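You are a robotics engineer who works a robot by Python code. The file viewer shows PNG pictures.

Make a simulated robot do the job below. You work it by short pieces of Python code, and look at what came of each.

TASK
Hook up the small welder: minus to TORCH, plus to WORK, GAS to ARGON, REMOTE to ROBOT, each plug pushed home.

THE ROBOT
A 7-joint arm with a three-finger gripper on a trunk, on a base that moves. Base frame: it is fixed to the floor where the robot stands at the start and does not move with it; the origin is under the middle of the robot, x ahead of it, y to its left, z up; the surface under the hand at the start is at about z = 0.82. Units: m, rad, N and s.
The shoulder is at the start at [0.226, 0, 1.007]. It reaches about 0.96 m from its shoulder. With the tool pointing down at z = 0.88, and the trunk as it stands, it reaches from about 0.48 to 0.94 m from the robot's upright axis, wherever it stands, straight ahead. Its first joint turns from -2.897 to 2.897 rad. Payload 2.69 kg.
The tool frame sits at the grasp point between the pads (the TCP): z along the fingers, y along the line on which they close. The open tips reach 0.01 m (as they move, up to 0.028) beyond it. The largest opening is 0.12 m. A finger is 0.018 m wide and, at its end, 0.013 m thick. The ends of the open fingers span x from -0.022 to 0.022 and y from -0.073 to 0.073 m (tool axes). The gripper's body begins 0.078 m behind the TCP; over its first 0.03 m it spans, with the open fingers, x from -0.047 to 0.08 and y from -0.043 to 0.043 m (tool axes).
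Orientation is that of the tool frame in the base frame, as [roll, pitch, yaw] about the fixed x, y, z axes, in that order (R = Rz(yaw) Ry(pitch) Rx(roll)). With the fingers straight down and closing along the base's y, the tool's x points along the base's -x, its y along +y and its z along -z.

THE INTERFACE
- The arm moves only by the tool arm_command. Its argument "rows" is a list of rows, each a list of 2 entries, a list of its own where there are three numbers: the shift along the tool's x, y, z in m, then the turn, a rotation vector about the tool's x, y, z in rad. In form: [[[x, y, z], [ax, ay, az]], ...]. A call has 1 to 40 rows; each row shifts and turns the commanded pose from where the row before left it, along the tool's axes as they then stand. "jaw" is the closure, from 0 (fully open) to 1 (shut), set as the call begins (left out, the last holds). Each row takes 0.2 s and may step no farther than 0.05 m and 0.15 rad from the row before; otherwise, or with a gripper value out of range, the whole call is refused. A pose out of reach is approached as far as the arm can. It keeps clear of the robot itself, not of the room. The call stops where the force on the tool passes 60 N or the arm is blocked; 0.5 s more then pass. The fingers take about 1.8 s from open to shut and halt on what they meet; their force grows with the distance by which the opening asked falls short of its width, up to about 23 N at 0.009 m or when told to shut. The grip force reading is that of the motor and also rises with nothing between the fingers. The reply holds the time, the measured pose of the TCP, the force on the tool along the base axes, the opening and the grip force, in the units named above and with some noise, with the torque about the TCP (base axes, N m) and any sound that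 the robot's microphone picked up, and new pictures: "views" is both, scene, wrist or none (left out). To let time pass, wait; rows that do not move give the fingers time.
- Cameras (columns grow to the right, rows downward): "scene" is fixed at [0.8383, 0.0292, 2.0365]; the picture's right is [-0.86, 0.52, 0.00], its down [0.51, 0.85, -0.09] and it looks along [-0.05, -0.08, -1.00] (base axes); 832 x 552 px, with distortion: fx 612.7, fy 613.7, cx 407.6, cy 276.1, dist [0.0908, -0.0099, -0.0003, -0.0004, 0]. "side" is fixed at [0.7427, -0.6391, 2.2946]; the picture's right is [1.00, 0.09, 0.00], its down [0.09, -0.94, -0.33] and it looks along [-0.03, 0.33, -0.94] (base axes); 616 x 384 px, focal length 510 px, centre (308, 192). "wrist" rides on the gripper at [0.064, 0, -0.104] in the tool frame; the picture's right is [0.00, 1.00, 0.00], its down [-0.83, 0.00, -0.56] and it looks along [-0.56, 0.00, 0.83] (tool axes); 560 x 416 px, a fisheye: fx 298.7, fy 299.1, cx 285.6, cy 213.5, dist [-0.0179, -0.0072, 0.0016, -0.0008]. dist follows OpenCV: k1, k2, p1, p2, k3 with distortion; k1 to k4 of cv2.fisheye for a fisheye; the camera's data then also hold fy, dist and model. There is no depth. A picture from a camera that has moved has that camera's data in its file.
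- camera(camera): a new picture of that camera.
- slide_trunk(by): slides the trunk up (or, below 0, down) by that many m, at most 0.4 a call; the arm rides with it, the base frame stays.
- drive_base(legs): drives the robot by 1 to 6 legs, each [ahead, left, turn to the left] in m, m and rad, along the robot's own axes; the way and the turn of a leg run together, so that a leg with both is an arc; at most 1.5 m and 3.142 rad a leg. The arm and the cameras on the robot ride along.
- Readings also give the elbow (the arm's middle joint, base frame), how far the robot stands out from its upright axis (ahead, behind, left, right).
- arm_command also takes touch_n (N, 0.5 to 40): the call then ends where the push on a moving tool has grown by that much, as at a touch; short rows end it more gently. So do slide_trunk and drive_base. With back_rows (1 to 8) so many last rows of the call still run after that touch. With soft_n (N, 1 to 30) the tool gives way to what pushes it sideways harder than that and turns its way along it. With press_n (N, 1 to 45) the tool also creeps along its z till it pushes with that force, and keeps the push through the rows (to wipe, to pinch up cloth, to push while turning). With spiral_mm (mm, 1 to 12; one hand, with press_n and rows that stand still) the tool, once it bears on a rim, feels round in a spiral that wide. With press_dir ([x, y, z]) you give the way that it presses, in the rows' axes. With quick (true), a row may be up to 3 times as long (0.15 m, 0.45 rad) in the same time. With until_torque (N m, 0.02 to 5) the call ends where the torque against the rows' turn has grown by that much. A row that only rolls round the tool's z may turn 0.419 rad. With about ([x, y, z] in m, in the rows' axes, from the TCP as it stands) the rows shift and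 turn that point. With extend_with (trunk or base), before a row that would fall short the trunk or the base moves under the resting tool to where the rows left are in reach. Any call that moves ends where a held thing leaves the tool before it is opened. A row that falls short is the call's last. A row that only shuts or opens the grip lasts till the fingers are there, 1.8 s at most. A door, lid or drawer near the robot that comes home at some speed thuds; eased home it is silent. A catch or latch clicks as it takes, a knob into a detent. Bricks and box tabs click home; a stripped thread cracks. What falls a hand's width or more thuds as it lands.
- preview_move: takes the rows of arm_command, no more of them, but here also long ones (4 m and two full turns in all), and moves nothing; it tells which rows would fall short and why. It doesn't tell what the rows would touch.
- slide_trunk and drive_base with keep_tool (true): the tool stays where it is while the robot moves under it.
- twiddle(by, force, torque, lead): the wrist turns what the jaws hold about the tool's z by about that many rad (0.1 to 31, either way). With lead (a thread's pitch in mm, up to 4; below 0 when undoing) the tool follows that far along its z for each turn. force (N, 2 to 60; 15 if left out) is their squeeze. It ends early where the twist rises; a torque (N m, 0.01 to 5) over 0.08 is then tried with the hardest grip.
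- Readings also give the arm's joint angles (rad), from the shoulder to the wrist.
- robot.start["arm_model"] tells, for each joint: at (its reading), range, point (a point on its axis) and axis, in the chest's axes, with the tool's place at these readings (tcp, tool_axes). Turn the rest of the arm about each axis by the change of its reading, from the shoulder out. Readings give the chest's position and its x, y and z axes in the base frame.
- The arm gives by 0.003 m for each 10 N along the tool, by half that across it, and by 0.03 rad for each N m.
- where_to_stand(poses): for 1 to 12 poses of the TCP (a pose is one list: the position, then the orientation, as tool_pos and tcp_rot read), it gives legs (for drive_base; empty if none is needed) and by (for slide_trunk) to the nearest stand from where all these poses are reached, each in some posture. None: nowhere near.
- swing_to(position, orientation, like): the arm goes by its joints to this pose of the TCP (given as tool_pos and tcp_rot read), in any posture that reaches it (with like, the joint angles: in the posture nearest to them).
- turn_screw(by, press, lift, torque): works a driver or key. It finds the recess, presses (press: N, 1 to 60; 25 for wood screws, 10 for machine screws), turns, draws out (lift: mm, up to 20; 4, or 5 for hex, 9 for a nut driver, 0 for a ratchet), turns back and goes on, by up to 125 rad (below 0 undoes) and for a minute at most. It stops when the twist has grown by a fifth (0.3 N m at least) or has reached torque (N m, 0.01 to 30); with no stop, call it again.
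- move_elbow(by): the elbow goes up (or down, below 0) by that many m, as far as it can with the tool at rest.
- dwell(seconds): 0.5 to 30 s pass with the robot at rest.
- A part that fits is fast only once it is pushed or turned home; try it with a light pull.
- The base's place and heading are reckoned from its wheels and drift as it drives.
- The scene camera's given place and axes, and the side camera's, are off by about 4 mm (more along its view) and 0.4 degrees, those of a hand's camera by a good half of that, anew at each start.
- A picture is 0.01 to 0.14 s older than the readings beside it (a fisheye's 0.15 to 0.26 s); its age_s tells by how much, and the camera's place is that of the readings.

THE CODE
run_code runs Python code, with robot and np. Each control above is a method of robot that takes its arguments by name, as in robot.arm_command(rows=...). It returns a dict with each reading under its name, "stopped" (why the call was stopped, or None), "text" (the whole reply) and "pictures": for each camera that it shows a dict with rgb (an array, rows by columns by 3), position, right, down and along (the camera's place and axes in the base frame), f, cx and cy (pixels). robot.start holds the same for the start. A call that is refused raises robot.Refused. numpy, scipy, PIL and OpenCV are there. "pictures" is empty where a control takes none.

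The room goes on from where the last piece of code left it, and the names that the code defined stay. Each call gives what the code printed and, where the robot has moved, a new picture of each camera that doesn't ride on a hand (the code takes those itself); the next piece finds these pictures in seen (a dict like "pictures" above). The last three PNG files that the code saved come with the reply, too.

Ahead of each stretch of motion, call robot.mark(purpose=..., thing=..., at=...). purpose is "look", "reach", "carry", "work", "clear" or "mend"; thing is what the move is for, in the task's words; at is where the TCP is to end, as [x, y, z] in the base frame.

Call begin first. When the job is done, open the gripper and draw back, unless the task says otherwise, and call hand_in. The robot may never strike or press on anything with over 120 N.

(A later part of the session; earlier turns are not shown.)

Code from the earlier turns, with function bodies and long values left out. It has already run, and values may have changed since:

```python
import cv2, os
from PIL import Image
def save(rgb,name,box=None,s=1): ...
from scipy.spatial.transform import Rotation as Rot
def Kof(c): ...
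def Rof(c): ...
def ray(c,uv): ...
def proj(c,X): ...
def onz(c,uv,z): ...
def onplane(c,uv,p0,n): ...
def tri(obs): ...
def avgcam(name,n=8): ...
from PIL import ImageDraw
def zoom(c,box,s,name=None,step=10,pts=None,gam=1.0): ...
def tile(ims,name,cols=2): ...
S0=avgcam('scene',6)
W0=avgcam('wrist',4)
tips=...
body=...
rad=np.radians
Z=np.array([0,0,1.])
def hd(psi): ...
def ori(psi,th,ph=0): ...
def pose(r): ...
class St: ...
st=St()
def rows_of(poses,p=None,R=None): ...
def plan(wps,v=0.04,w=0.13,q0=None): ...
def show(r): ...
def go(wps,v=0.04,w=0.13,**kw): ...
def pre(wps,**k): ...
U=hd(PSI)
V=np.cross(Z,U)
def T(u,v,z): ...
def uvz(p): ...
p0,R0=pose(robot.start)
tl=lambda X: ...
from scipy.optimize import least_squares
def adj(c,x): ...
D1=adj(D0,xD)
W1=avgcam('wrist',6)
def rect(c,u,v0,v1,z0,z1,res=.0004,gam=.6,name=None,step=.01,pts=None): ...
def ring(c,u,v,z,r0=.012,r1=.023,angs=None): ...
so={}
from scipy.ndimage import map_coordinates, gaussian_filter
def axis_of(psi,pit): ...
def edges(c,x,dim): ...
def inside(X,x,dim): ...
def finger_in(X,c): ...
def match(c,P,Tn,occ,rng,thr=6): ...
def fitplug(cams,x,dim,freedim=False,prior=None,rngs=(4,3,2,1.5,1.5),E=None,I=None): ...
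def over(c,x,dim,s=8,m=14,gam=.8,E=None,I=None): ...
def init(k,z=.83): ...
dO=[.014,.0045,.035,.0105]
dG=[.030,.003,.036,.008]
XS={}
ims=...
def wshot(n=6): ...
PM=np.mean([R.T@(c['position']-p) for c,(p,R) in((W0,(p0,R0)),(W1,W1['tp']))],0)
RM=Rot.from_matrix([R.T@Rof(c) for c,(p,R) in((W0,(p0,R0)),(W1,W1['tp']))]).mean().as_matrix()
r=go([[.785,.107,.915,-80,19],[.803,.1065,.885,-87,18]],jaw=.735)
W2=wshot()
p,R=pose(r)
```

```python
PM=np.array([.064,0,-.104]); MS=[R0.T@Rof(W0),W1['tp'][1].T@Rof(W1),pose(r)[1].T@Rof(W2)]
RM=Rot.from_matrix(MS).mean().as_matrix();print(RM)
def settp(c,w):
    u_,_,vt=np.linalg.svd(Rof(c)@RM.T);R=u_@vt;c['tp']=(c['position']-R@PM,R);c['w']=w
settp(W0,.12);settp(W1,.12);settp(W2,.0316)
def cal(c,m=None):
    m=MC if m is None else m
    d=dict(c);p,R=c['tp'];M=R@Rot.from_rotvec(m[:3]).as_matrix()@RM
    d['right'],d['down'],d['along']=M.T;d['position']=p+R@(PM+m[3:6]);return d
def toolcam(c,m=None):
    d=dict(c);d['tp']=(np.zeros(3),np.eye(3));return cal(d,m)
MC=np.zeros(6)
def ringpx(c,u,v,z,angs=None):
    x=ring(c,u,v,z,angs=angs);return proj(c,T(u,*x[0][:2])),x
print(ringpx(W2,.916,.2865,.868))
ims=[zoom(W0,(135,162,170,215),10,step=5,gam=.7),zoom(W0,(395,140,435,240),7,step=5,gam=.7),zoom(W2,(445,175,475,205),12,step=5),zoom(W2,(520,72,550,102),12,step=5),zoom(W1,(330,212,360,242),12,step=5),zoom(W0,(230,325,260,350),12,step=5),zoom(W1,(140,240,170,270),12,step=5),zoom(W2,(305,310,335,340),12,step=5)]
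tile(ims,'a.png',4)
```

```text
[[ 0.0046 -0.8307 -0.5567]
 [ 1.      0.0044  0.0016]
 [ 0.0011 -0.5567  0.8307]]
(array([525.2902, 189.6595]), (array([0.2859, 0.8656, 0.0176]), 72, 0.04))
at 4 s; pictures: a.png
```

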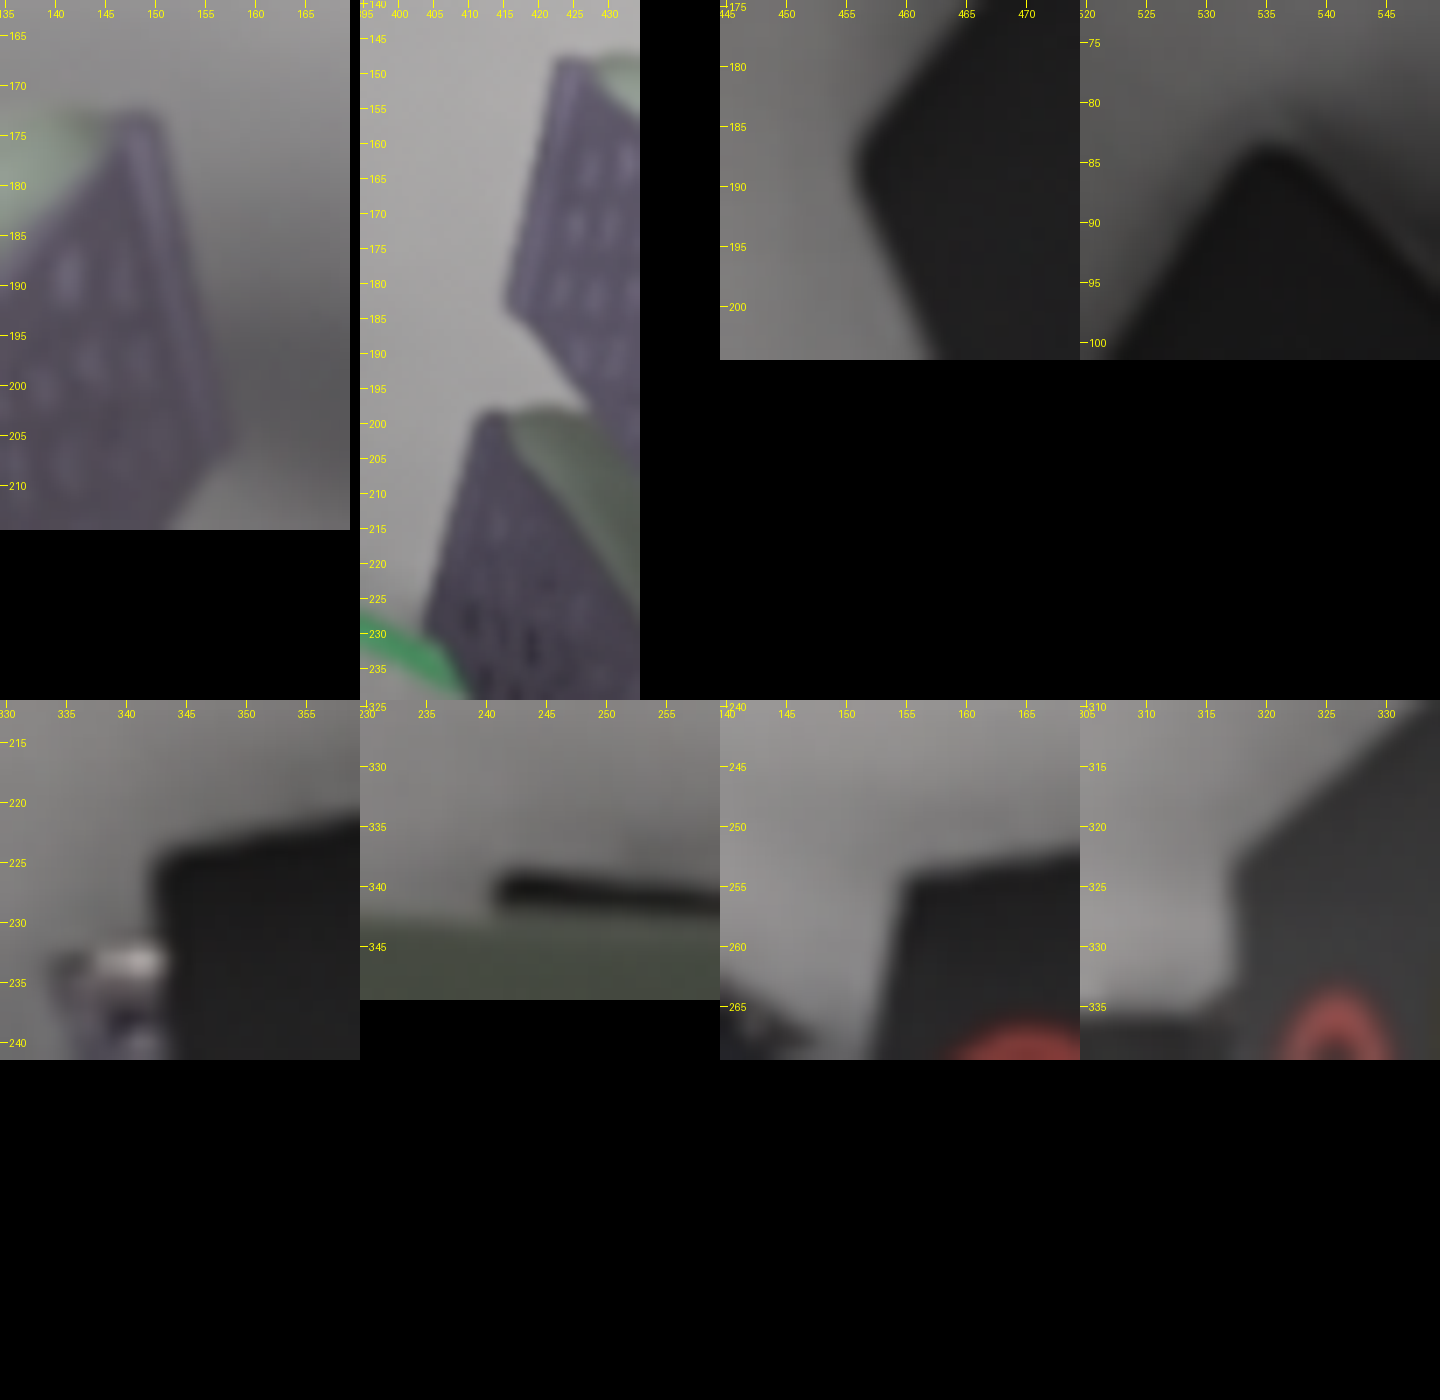

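```python
def ringobs(c,u,v,z,angs=None):
    x,n,e=ring(c,u,v,z,angs=angs);an=rad(np.arange(0,360,45) if angs is None else np.array(angs)[::max(1,len(angs)//6)])
    return proj(c,np.array([T(u,x[0]+x[2]*np.cos(a),x[1]+x[2]*np.sin(a)) for a in an]))
names=['plus','rem','gas','minus','torch','air','work']
RO=[(W1,n,ringobs(W1,.916,*so[n][0][:2])) for n in so]+[(W0,'work',ringobs(W0,.916,-.239,.869)),(W0,'plus',ringobs(W0,.916,-.067,.868)),(W2,'torch',ringobs(W2,.916,.286,.866))]
pads=[((150.6,172.3),(.009,-.06)),((158.2,206),(-.009,-.06)),((422.8,147.7),(.022,.06)),((415,183),(.004,.06)),((411.5,198),(-.004,.06)),((403.3,230),(-.022,.06))]
pads2=[((250,153.8),(.009,-.0158)),((251.6,187),(-.009,-.0158)),((318.3,128.3),(.022,.0158)),((316.3,163.5),(.004,.0158)),((315.7,178.3),(-.004,.0158)),((313.7,209.5),(-.022,.0158))]
corn=[(0,W0,(240.6,338.3)),(0,W1,(341.8,224.4)),(0,W2,(454.8,187.8)),(1,W2,(534.5,82)),(2,W1,(154.7,254)),(2,W2,(316.6,323.4)),(3,W1,(285,235)),(3,W0,(194.5,331))]
def bodyonly(c,x,dim):
    P,Tn=edges(c,x,dim);return P[12:-14],Tn[12:-14]
y=np.r_[np.zeros(6),.916,0,.868,.0172,.82,.028,[so[n][0][0] for n in names[:6]],-.239,[.232,.34,-.1,.147],.8055,.0735,.8325,-86.5,6,.7615,.0727,.829,-89,0,.0353,.0105]
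def unp(y): return y[:6],y[6:12],y[12:19],y[19:23],y[23:28],y[28:33],np.array([.014,.004,y[33],y[34]])
for rng in (5,3,2,1.5,1.5):
    m,g,vs,cv,x1,x2,dm=unp(y)
    MM=[(c,j,match(cal(c,m),*bodyonly(cal(c,m),x,dm),lambda X:inside(X,x,dm),rng)) for c in(W0,W1,W2) for j,x in enumerate((x1,x2))]
    def res(y,parts=False):
        m,g,vs,cv,x1,x2,dm=unp(y);r=[];n=U-g[1]*V
        for c,nm,uv in RO:
            cc=cal(c,m);Q=np.array([uvz(onplane(cc,q,T(g[0],0,0),n)) for q in uv]);ce=np.array([vs[names.index(nm)],g[2]])
            d=Q[:,1:]-ce;d*=g[3]/np.linalg.norm(d,axis=1)[:,None];Q2=np.array([T(g[0]+g[1]*a,a,b) for a,b in ce+d]);r.append((proj(cc,Q2)-uv).ravel()/.25)
        r=[np.concatenate(r)];tc=toolcam(W0,m)
        r.append(np.ravel([proj(tc,[*xy,.010])-uv for uv,xy in pads]+[proj(tc,[*xy,g[5]])-uv for uv,xy in pads2])/1.0)
        r.append(np.ravel([proj(cal(c,m),T(g[0]+g[1]*cv[i],cv[i],g[4]))-uv for i,c,uv in corn])/.6)
        r.append(np.concatenate([(((proj(cal(c,m),bodyonly(cal(c,m),(x1,x2)[j],dm)[0])-k[1])*k[2]).sum(1))[k[0]] for c,j,k in MM])/.7)
        r.append(np.r_[m[:3]/.004,m[3:]/.002])
        return r if parts else np.concatenate(r)
    sc=np.full(len(y),.001);sc[[26,27,31,32]]=1
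    o=least_squares(res,y,x_scale=sc,loss='soft_l1');y=o.x
for a in unp(y):print(a)
print([np.sqrt(np.mean(a**2)).round(2) for a in res(y,True)]);print(np.sqrt(np.diag(np.linalg.inv(o.jac.T@o.jac)))[:12])
print(res(y,True)[1].round(1))
MC=y[:6].copy();m,g,vs,cv,x1,x2,dO=unp(y)
tile([over(cal(W2),x1,dO),over(cal(W2),x2,dO),over(cal(W1),x1,dO),over(cal(W0),x1,dO)],'a.png')
```

```text
[-0.0035  0.0014 -0.006   0.0002  0.0003 -0.0023]
[ 0.9137 -0.0064  0.8706  0.0171  0.8232  0.0275]
[-0.0622 -0.002   0.0583  0.1187  0.2898  0.5266 -0.2322]
[ 0.2365  0.3437 -0.0942  0.1523]
[  0.8028   0.0763   0.8362 -87.4915  11.5362]
[  0.76     0.0751   0.8311 -88.4615   2.6352]
[0.014  0.004  0.0347 0.0108]
[np.float64(0.37), np.float64(1.88), np.float64(1.07), np.float64(0.66), np.float64(0.87)]
[0.0009 0.0007 0.0009 0.0003 0.0003 0.0004 0.0007 0.0018 0.0005 0.0001 0.0007 0.0008]
[ 2.3 -0.5  2.1 -1.2 -4.1  0.  -3.9  0.3 -3.9 -0.1 -3.6 -1.9  0.5  0.5  0.5 -0.2 -1.1  1.1 -1.   0.7 -1.4  0.3 -1.4 -0.9]
at 4 s; pictures: a.png
```

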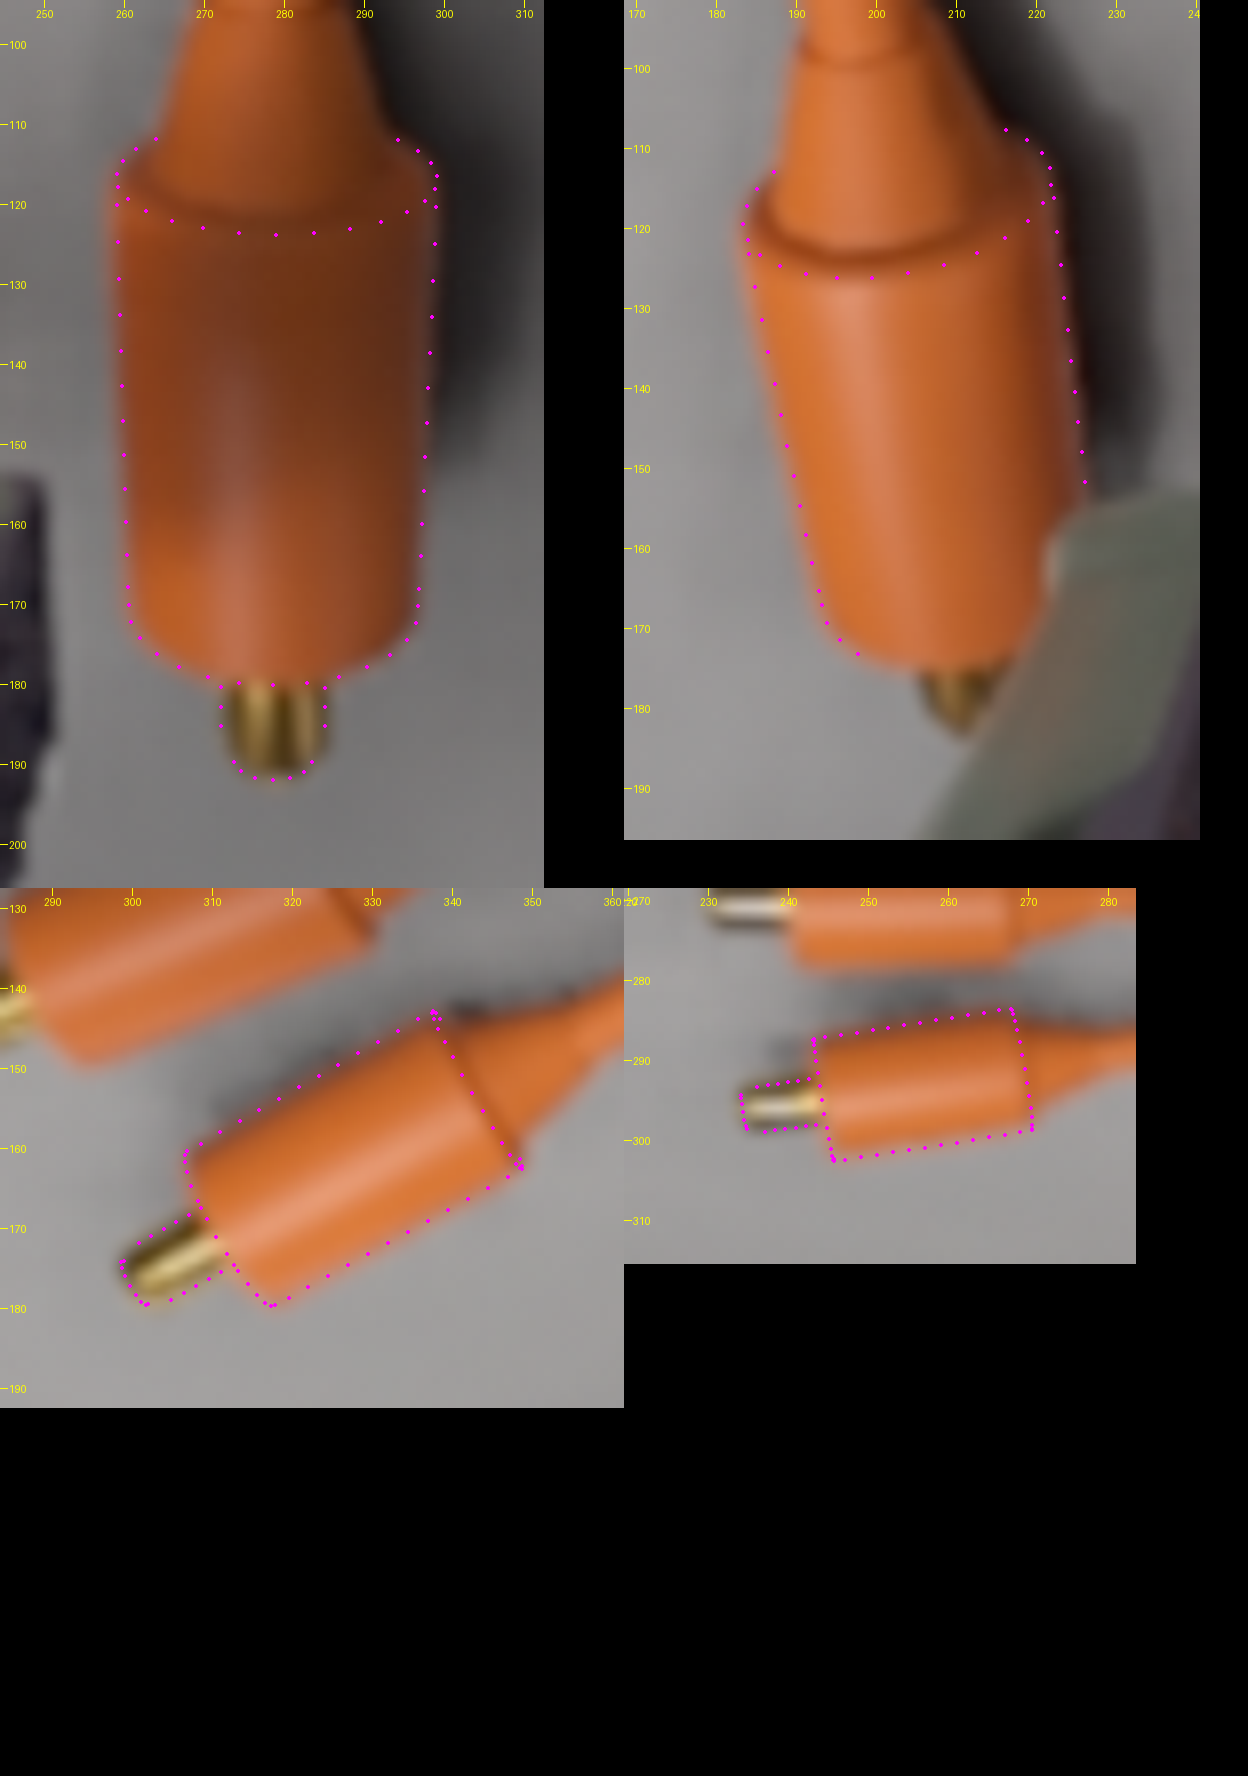

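```python
print('torch head',uvz(tri([(S0,(332,386)),(D1,(421,109))])[0]),'post',uvz(onz(S0,(352,412),.927)))
print('plug in tool',W2['tp'][1].T@(x1[:3]-W2['tp'][0]),W2['tp'][0],st.p)
EXT=.0278
def grasp_pose(x,th,ztab,ahead=.026,clr=.0006):
    h=hd(x[3]);a=axis_of(x[3],x[4]);G=x[:3]-ahead*a
    z=ztab+clr+EXT*np.cos(rad(th))+.022*np.sin(rad(th))
    P=G-h*(z-G[2])*np.tan(rad(th));P[2]=z
    return np.r_[P,x[3],th,0]
xg=x1.copy();xg[:3]+=[.0004,-.0005,-.0007];xg[4]=9;xg[3]=-87.2
q=grasp_pose(xg,18,.82);print(q)
r=go([q+[0,0,.005,0,0,0]],v=.02)
r=go([q+[0,0,-.003,0,0,0]],v=.0012,touch_n=3)
W3=avgcam('wrist',4);settp(W3,r['gripper_width']);print(W3['tp'][0])
zoom(W3,(180,70,400,270),6,'b.png',10,gam=.7)
```

```text
torch head [0.9559 0.2285 1.0794] post [0.9591 0.2898 0.927 ]
plug in tool [-0.0129 -0.0027  0.0558] [0.8039 0.1058 0.8852] [0.803  0.1065 0.885 ]
[  0.8016   0.1087   0.8538 -87.2     18.       0.    ]
t 5.4 stop None pos [0.801  0.1062 0.8591] F [0.1, 1.0, -0.3] M [0.0, 0.01, -0.04] w 0.0316 g 0.1 
   q [0.377, 1.824, -1.684, 1.361, -1.494, 1.763, -0.675] elb [0.5632, -0.0942, 1.0953]
   err mm [-0.6 -2.5  0.3] deg [ 0.19 -0.08  0.28]
time_s: 7.7
tool_pos: [0.8019, 0.1092, 0.8543]
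tcp_rot: [3.138, 0.31, 1.624]
ft_force: [0.5, -0.9, 0.6]
moment: [0.01, -0.01, 0.01]
gripper_width: 0.0316
grasp_force: 0.0
joint angles: [0.375, 1.817, -1.689, 1.361, -1.499, 1.754, -0.672]
elbow: [0.5644, -0.0978, 1.0908]
joints allow a turn about the tool's z of: [3.665, -2.269]
trunk travel left (down, up): [-0.584, 0.029]
robot x, y, heading: [0.0012, 0.0027, -0.0]
stands out: [0.85, 0.306, 0.306, 0.306]
chest position: [0.1254, -0.0004, 1.0065]
chest axes: [[1.0, 0.0, 0.0001], [0.0, 1.0, 0.0], [-0.0001, 0.0, 1.0]]
stopped in row 9: the force on the tool changed by as much as was asked; the commanded pose now lies on the row's line, as far along as the tool got
t 7.7 stop stopped in row 9: the force on the tool changed by as much as was asked; the commanded pose now lies on the row's line, as far along as the tool got pos [0.8019 0.1092 0.8543] F [0.5, -0.9, 0.6] M [0.01, -0.01, 0.01] w 0.0316 g 0.0 
   q [0.375, 1.817, -1.689, 1.361, -1.499, 1.754, -0.672] elb [0.5644, -0.0978, 1.0908]
   err mm [0.3 0.5 3.5] deg [ 0.25 -0.18  0.31]
[0.8014 0.1097 0.8542]
at 8 s; pictures: scene, side, b.png
```

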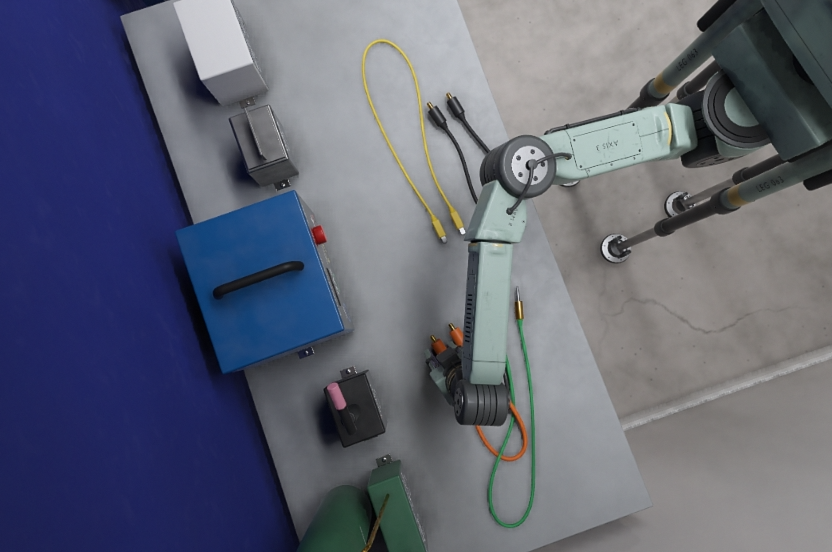

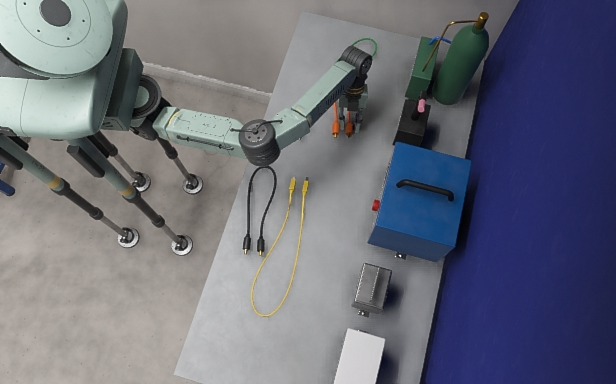

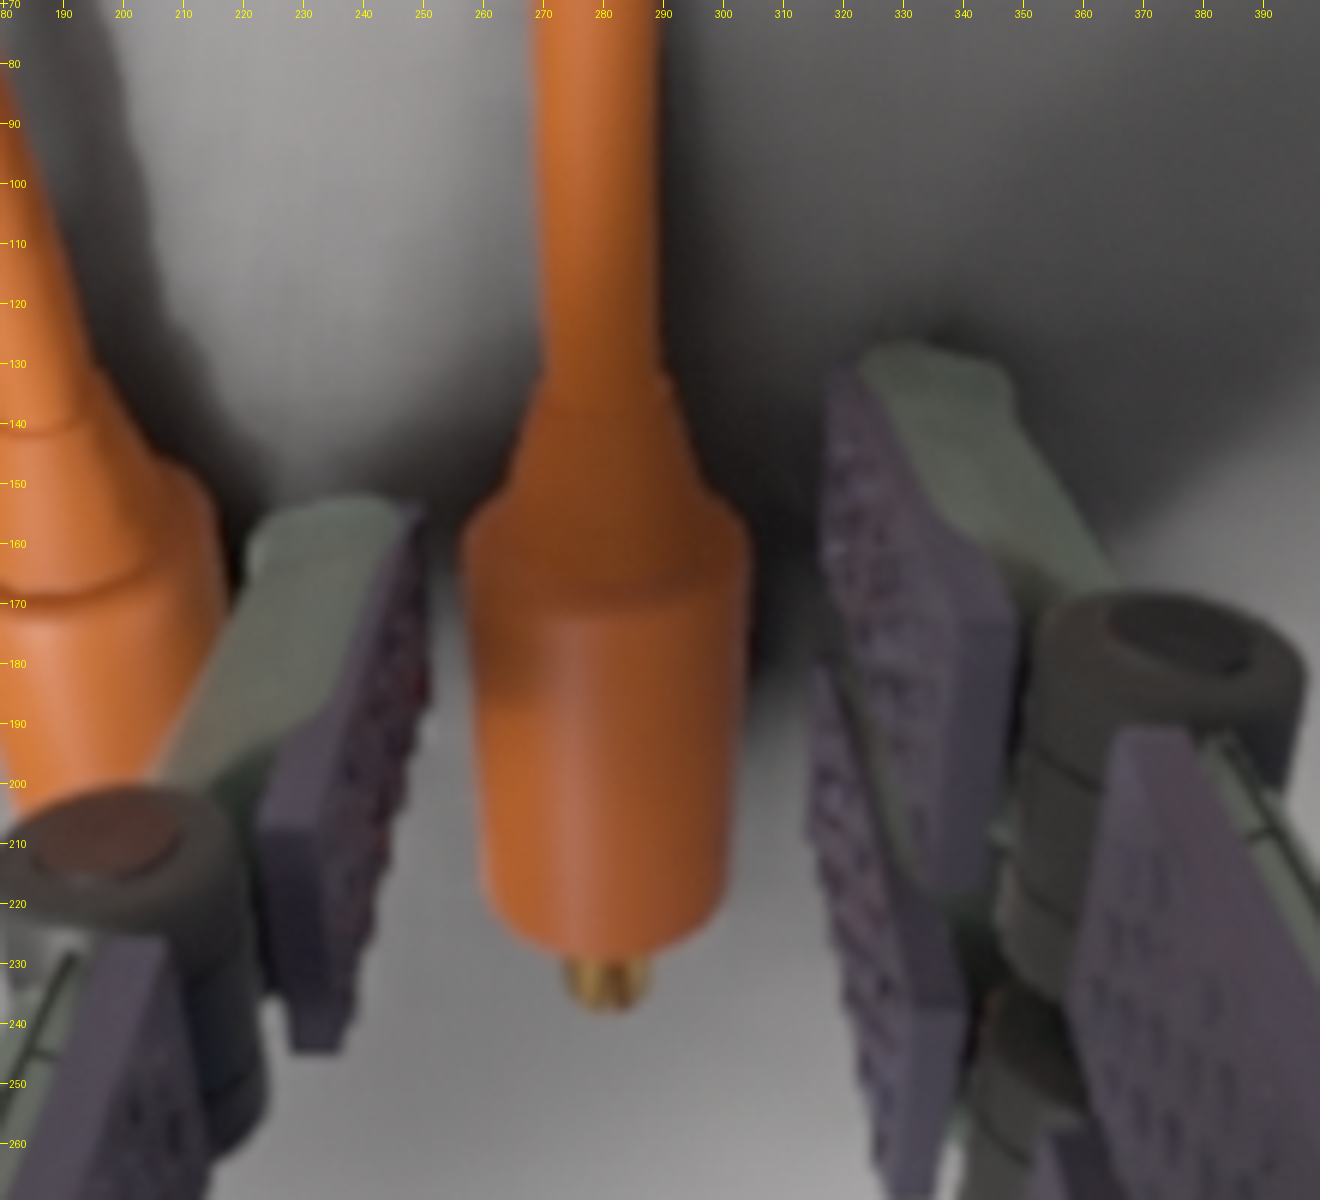

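```python
def intool(c,x):
    p,R=c['tp'];f=R.T@(x[:3]-p);a=R.T@axis_of(x[3],x[4]);return f,a
def rep(c,x):
    f,a=intool(c,x);print('face',(f*1e3).round(1),'rel tilt',np.degrees(np.arctan2(a[2],-a[0])).round(1),'yaw',np.degrees(np.arcsin(a[1])).round(1))
x,d,e=fitplug([cal(c) for c in(W0,W1,W2,W3)],x1,dO,True,E=bodyonly);print(x,d,e);rep(W3,x)
xb,_,e=fitplug([cal(W3)],x,d,E=bodyonly);print(xb,e);rep(W3,xb)
xO1=x
def shot(n=5):
    c=avgcam('wrist',n);settp(c,st.r['gripper_width']);return c
def jaw(j,n=1):
    r=robot.arm_command(rows=[[[0,0,0],[0,0,0]]]*n,jaw=j);st.r=r;show(r);return r
r=jaw(1)
W4=shot();print(W4['tp'][0])
xb,_,e=fitplug([cal(W4)],xb+[.001,0,0,0,0],d,E=bodyonly);print(xb,e);rep(W4,xb)
tile([over(cal(W3),x,d,7,25),over(cal(W4),xb,d,7,25)],'b.png')
```

```text
[  0.8025   0.0763   0.8365 -87.4118  11.333 ] [0.014  0.004  0.0349 0.0107] 0.41
face [-26.4  -0.7  27.1] rel tilt 6.4 yaw -0.5
[  0.8021   0.0796   0.8386 -86.6778   8.2243] 0.21
face [-23.9  -1.   24. ] rel tilt 9.6 yaw 0.2
t 8.5 stop None pos [0.8019 0.1093 0.8542] F [0.6, 0.2, -0.5] M [-0.02, 0.0, -0.03] w 0.0221 g 22.5 
   q [0.374, 1.815, -1.689, 1.358, -1.497, 1.756, -0.665] elb [0.5641, -0.0942, 1.0905]
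[0.801 0.109 0.853]
[  0.8026   0.0787   0.8373 -87.6905   8.2623] 0.17
face [-24.1   0.2  24.2] rel tilt 9.5 yaw -0.2
at 9 s; pictures: scene, side, b.png
```

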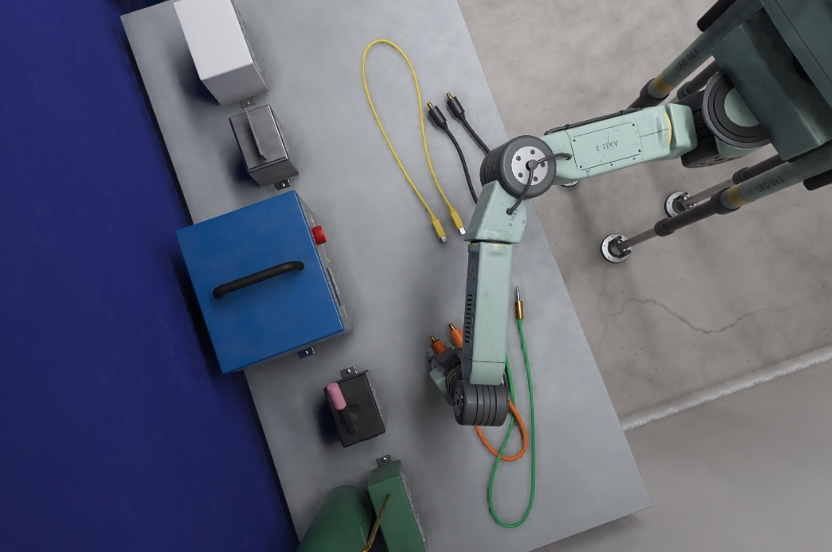

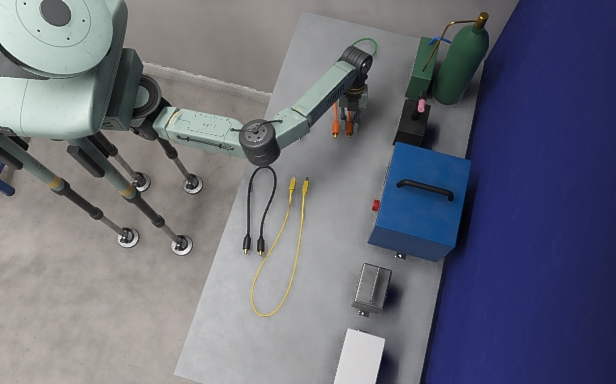

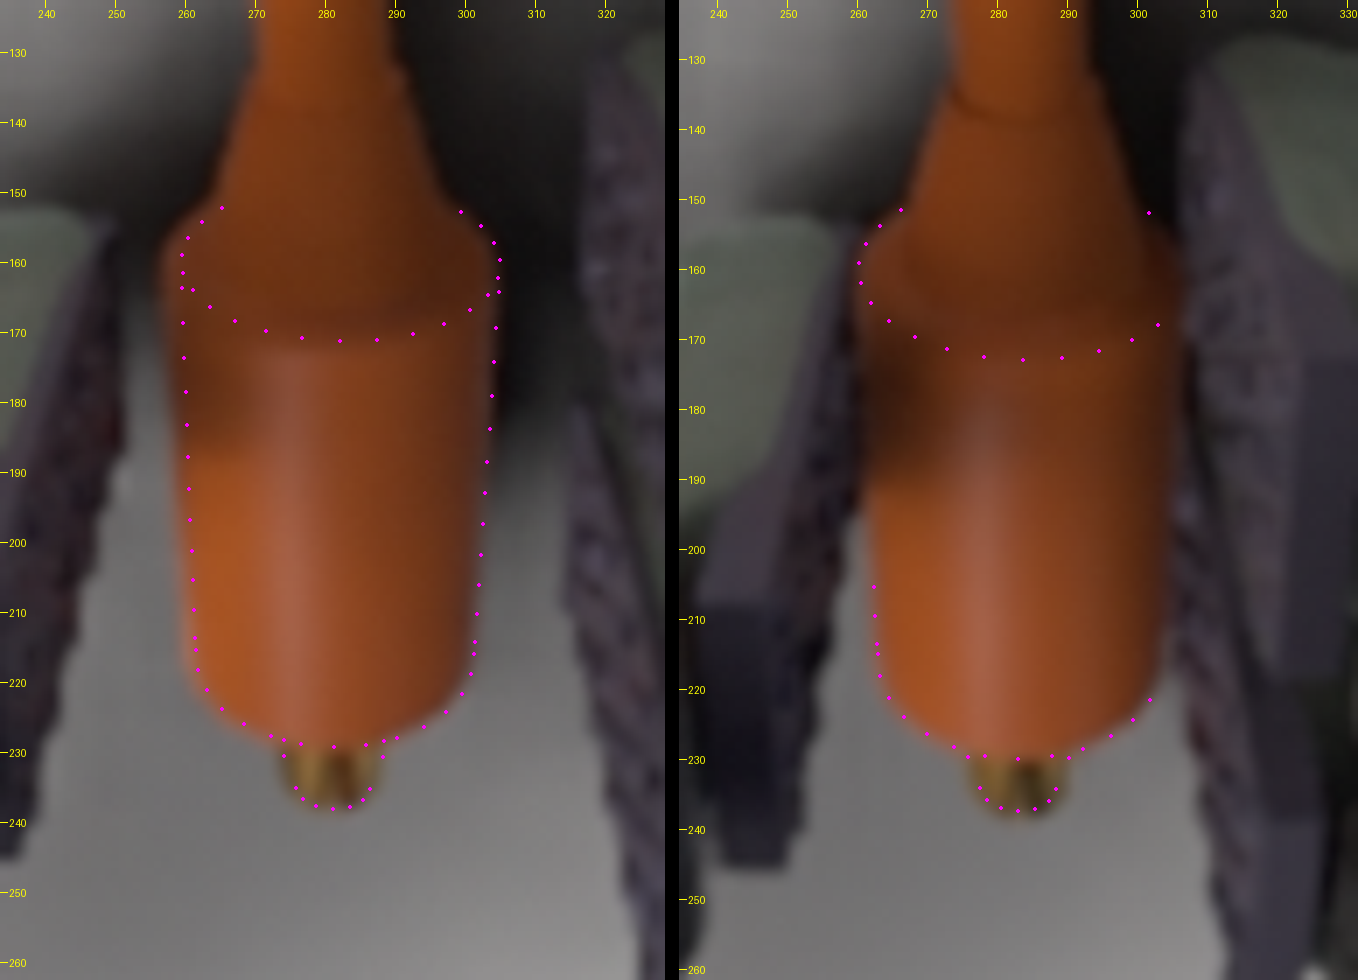

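```python
dO=np.array([.014,.004,.0355,.011])
W3['rd']=None
def shot(n=5):
    c=avgcam('wrist',n);settp(c,st.r['gripper_width']);p,R=pose(st.r);pc,Rc=c['tp']
    print('   cam-vs-reading',((pc-p)*1e3).round(1),np.degrees(Rot.from_matrix(Rc@R.T).as_rotvec()).round(2))
    c['tp']=((p+pc)/2,Rot.from_matrix([R,Rc]).mean().as_matrix());return c
def fromtool(c,f,th,yaw=0):
    p,R=c['tp'];a=R@np.array([-np.cos(rad(th))*np.cos(rad(yaw)),np.sin(rad(yaw)),np.sin(rad(th))*np.cos(rad(yaw))])
    return np.r_[p+R@f,np.degrees(np.arctan2(a[1],a[0])),np.degrees(np.arcsin(a[2]))]
NP=-10.65
def at_socket(S,f,th,gap,ph=0,yaw=0):
    return np.r_[S-gap*hd(NP)-ori(NP-yaw,th,ph)@f,NP-yaw,th,ph]
Sk=T(.9125,.2892,.8695);f=np.array([-.0265,0,.0273]);th=7
qa=at_socket(Sk,f,th,.014+.016);print(qa)
st.p=np.r_[q[:2],.854];st.R=ori(*q[3:]);st.q=np.r_[st.p,q[3:]]
robot.mark(purpose='carry',thing='orange lead, plug for TORCH',at=qa[:3].tolist())
r=go([[.805,.110,.884,-80,17],[.845,.122,.897,-30,10],qa],v=.025,w=.12)
W5=shot()
xb,_,e=fitplug([cal(W5)],fromtool(W5,f,th),dO,E=bodyonly);print(xb,e);rep(W5,xb)
zoom(W5,(0,0,560,416),2.2,'a.png',20)
over(cal(W5),xb,dO,6,65).save('b.png')
```

```text
[  0.8923   0.1208   0.8934 -10.65     7.       0.    ]
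t 11.7 stop None pos [0.8925 0.1191 0.894 ] F [-0.1, 0.7, -0.3] M [-0.02, -0.05, -0.05] w 0.0216 g 22.7 
   q [0.333, 1.77, -1.553, 1.031, -1.503, 1.606, -2.253] elb [0.5728, -0.0823, 1.0779]
   err mm [ 0.2 -1.7  0.6] deg [ 0.07 -0.12 -0.03]
   cam-vs-reading [ 0.6  0.3 -0.9] [0.2  0.06 0.11]
[ 0.9195  0.1146  0.8726 -7.6677 -0.9342] 0.22
face [-24.3   0.3  24.2] rel tilt 8.0 yaw 3.0
at 12 s; pictures: scene, side, a.png, b.png
```

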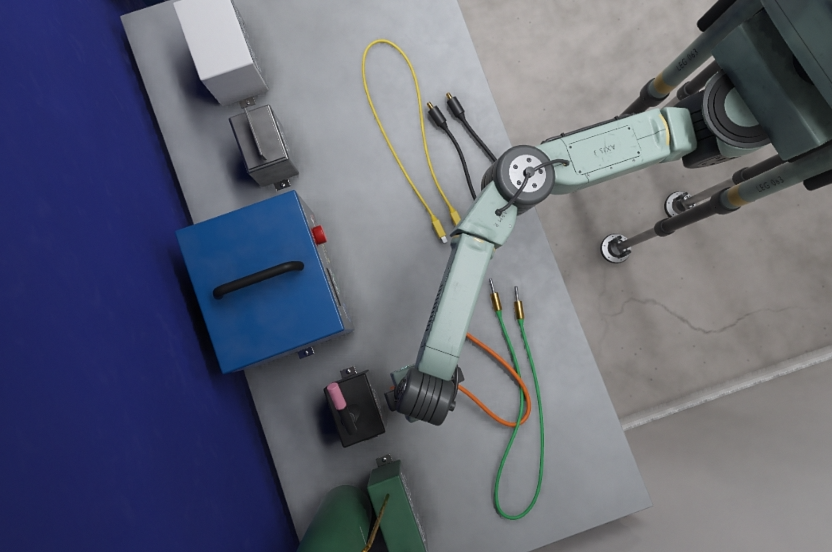

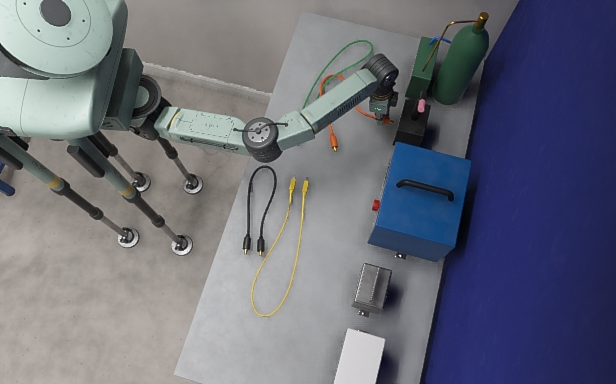

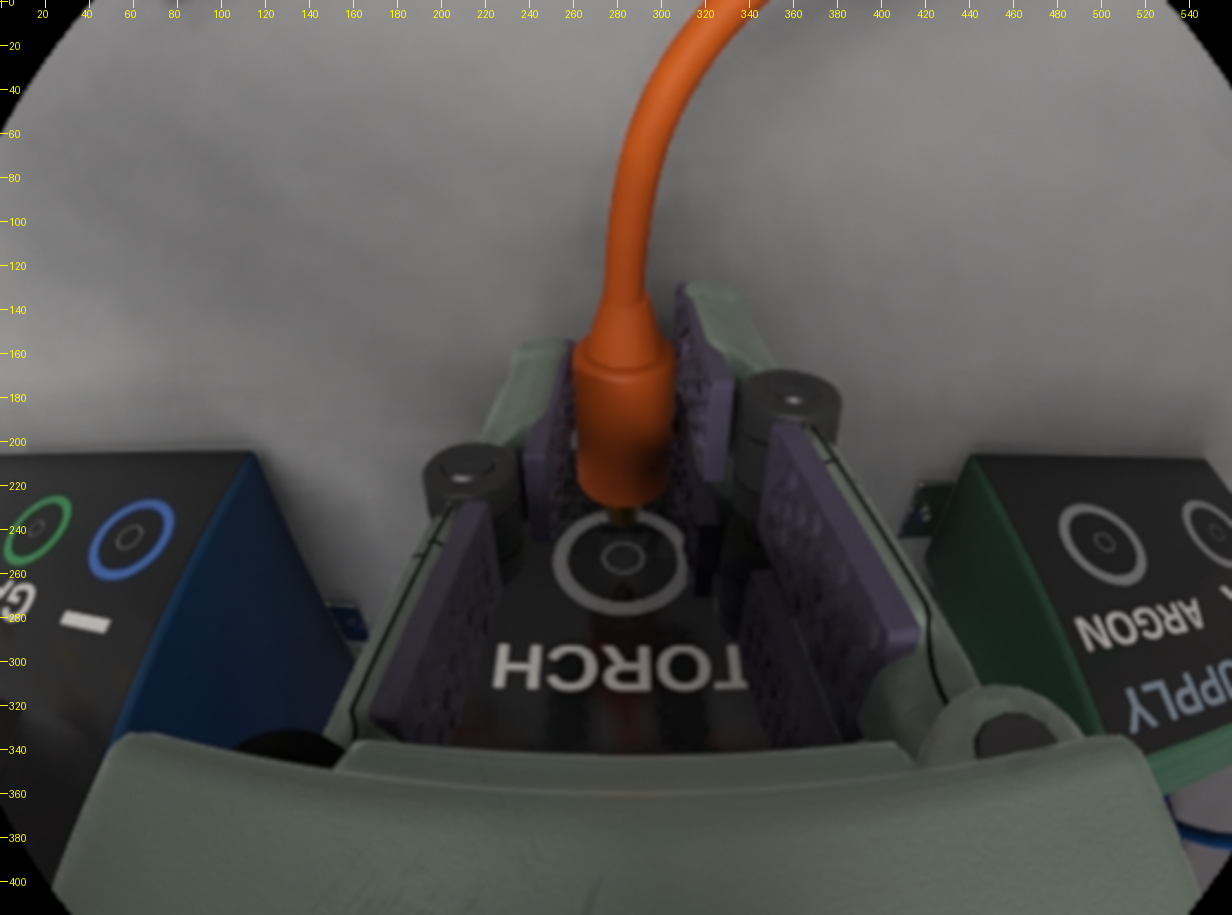

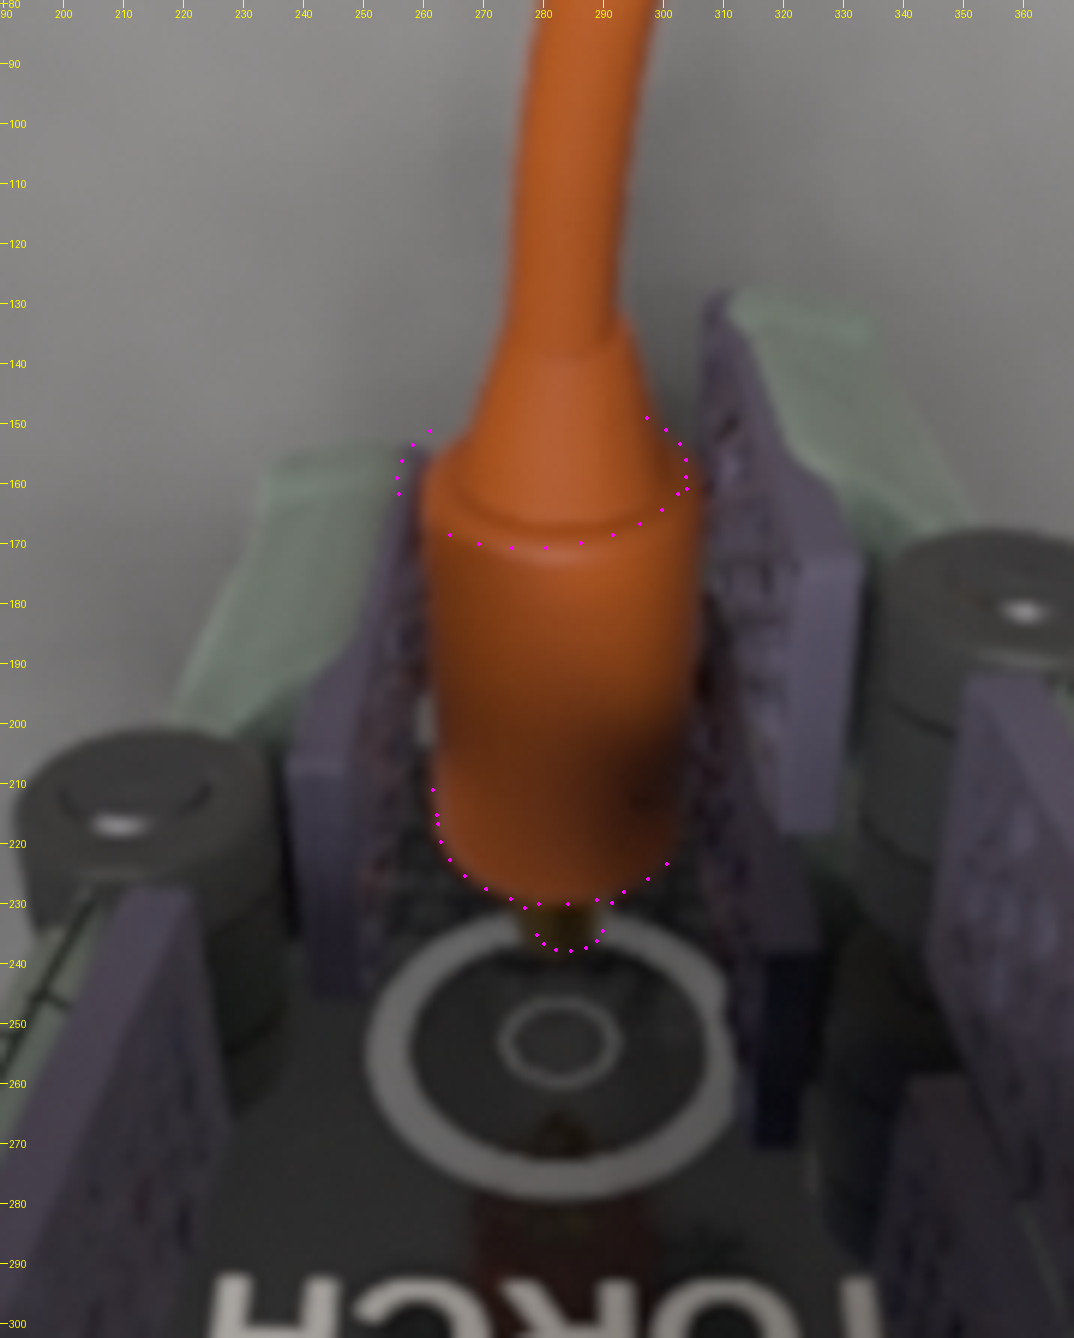

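```python
names=['plus','rem','gas','minus','torch','air','work','argon']
def ringobs2(c,u,v,z,angs=None):
    cc=cal(c);x,n,e=ring(cc,u,v,z,angs=angs);print('ring',x,n,e);return ringobs(cc,u,x[0],x[1],angs)
RO+=[(W5,'torch',ringobs2(W5,.912,.289,.87,list(range(-60,150,5)))),(W5,'minus',ringobs2(W5,.913,.118,.87)),(W5,'gas',ringobs2(W5,.913,.058,.87,list(range(100,350,5)))),(W5,'argon',ringobs2(W5,.911,.453,.87))]
def pert(c,d):
    e=dict(c);p,R=c['tp'];e['tp']=(p+d[3:],Rot.from_rotvec(d[:3]).as_matrix()@R);return e
SH=[W0,W1,W2,W3,W5];idx=lambda c:[i for i,s in enumerate(SH) if s is c][0]
Tm=np.c_[U,V,Z]
y=np.r_[MC,g,vs,.453,cv,x1,x2,.0355,.011,.0007,0,0,np.zeros(6*len(SH))]
def unp(y): return y[:6],y[6:12],y[12:20],y[20:24],y[24:29],y[29:34],np.array([.014,.004,y[34],y[35]]),y[36:39],y[39:].reshape(-1,6)
def fs(c,k): c=dict(c);c['f']*=1+k;c['fy']*=1+k;return c
for rng in (3,1.5,1.5):
    m,g,vs,cv,x1,x2,dm,nu,dd=unp(y);C=[fs(cal(pert(c,d),m),nu[2]) for c,d in zip(SH,dd)]
    MM=[(i,j,match(C[i],*bodyonly(C[i],x,dm),lambda X:inside(X,x,dm),rng)) for i in range(4) for j,x in enumerate((x1,x2))]
    def res(y,parts=False):
        m,g,vs,cv,x1,x2,dm,nu,dd=unp(y);r=[];n=U-g[1]*V;C=[fs(cal(pert(c,d),m),nu[2]) for c,d in zip(SH,dd)]
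        for c,nm,uv in RO:
            cc=C[idx(c)];d=ray(cc,uv);Q=(cc['position']+d*(((T(g[0],0,0)-cc['position'])@n)/(d@n))[:,None])@Tm;ce=np.array([vs[names.index(nm)],g[2]])
            d=Q[:,1:]-ce;d*=g[3]/np.linalg.norm(d,axis=1)[:,None];d+=ce;r.append((proj(cc,np.c_[g[0]+g[1]*d[:,0],d]@Tm.T)-uv).ravel()/.15)
        r=[np.concatenate(r)];tc=fs(toolcam(W0,m),nu[2])
        r.append(np.ravel([proj(tc,[xy[0],xy[1]+np.sign(xy[1])*nu[0],.010+nu[1]])-uv for uv,xy in pads]+[proj(tc,[xy[0],xy[1]+np.sign(xy[1])*nu[0],.028+nu[1]])-uv for uv,xy in pads2])/1.0)
        r.append(np.ravel([proj(C[idx(c)],T(g[0]+g[1]*cv[i],cv[i],g[4]))-uv for i,c,uv in corn])/.6)
        r.append(np.concatenate([(((proj(C[i],bodyonly(C[i],(x1,x2)[j],dm)[0])-k[1])*k[2]).sum(1))[k[0]] for i,j,k in MM])/.7)
        r.append(np.r_[m[:3]/.004,m[3:]/.002,nu/[.001,.0007,.003],(g[5]-.028)/.001]);r.append((dd/np.r_[[.002]*3,[.0004]*3]).ravel())
        return r if parts else np.concatenate(r)
    sc=np.full(len(y),.001);sc[[27,28,32,33]]=1
    o=least_squares(res,y,x_scale=sc,loss='soft_l1',f_scale=1.5,max_nfev=15);y=o.x
for a in unp(y):print(a)
print([np.sqrt(np.mean(a**2)).round(2) for a in res(y,True)]);print(np.sqrt(np.diag(np.linalg.inv(o.jac.T@o.jac)))[:12])
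m,g,vs,cv,x1,x2,dm,nu,dd=unp(y)
rep(pert(W3,dd[3]),x1)
c5=pert(W5,dd[4]);Sk=T(g[0]+g[1]*vs[4],vs[4],g[2]);f,a=intool(pert(W3,dd[3]),x1);f[1]=0;a[1]=0
tip=c5['tp'][0]+c5['tp'][1]@(f+.014*a);N=hd(NP);L=np.cross(Z,N);print('socket - tip',np.array([N,L,Z])@(Sk-tip)*1e3)
cc=fs(cal(c5,m),nu[2]);mir=lambda X:X+2*((Sk-X)@N)[...,None]*N
xx=np.r_[c5['tp'][0]+c5['tp'][1]@f,NP,0];P,_=edges(cc,xx,dO)
zoom(W5,(245,205,320,305),12,'a.png',gam=.45,pts=np.r_[proj(cc,P[-14:]),proj(cc,mir(P[-14:])),proj(cc,mir(P[36:64]))])
```

```text
ring [0.2878 0.8715 0.0172] 42 0.09
ring [0.1173 0.8717 0.0171] 72 0.06
ring [0.0577 0.8721 0.017 ] 50 0.05
ring [0.4528 0.8711 0.0172] 72 0.08
[-0.0038 -0.0007 -0.002  -0.001   0.0003  0.001 ]
[ 0.9132 -0.0026  0.869   0.0171  0.8219  0.028 ]
[-0.0631 -0.0028  0.0573  0.1175  0.2877  0.5239 -0.2338  0.4518]
[ 0.2345  0.3417 -0.0947  0.1509]
[  0.8028   0.0754   0.8356 -87.288   10.9214]
[  0.7602   0.0744   0.8307 -88.9143   2.9215]
[0.014  0.004  0.0344 0.0108]
[ 0.0002 -0.     -0.0013]
[[ 0.0013 -0.0025 -0.0014  0.      0.0001  0.0003]
 [ 0.0001  0.0022 -0.0004 -0.0001  0.     -0.0003]
 [-0.0005  0.      0.0032 -0.      0.0001  0.0008]
 [ 0.0001 -0.0006 -0.      0.0009 -0.0011 -0.0003]
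 [ 0.0004  0.0005 -0.0003 -0.0005  0.0003 -0.0002]]
[np.float64(0.23), np.float64(0.38), np.float64(0.76), np.float64(0.65), np.float64(0.44), np.float64(0.96)]
[0.0013 0.0017 0.0018 0.0004 0.0003 0.0007 0.001  0.0023 0.0008 0.0001 0.0009 0.001 ]
face [-25.9  -1.4  27.6] rel tilt 6.9 yaw -0.4
socket - tip [16.3075 -0.3865 -0.1247]
at 12 s; pictures: a.png
```

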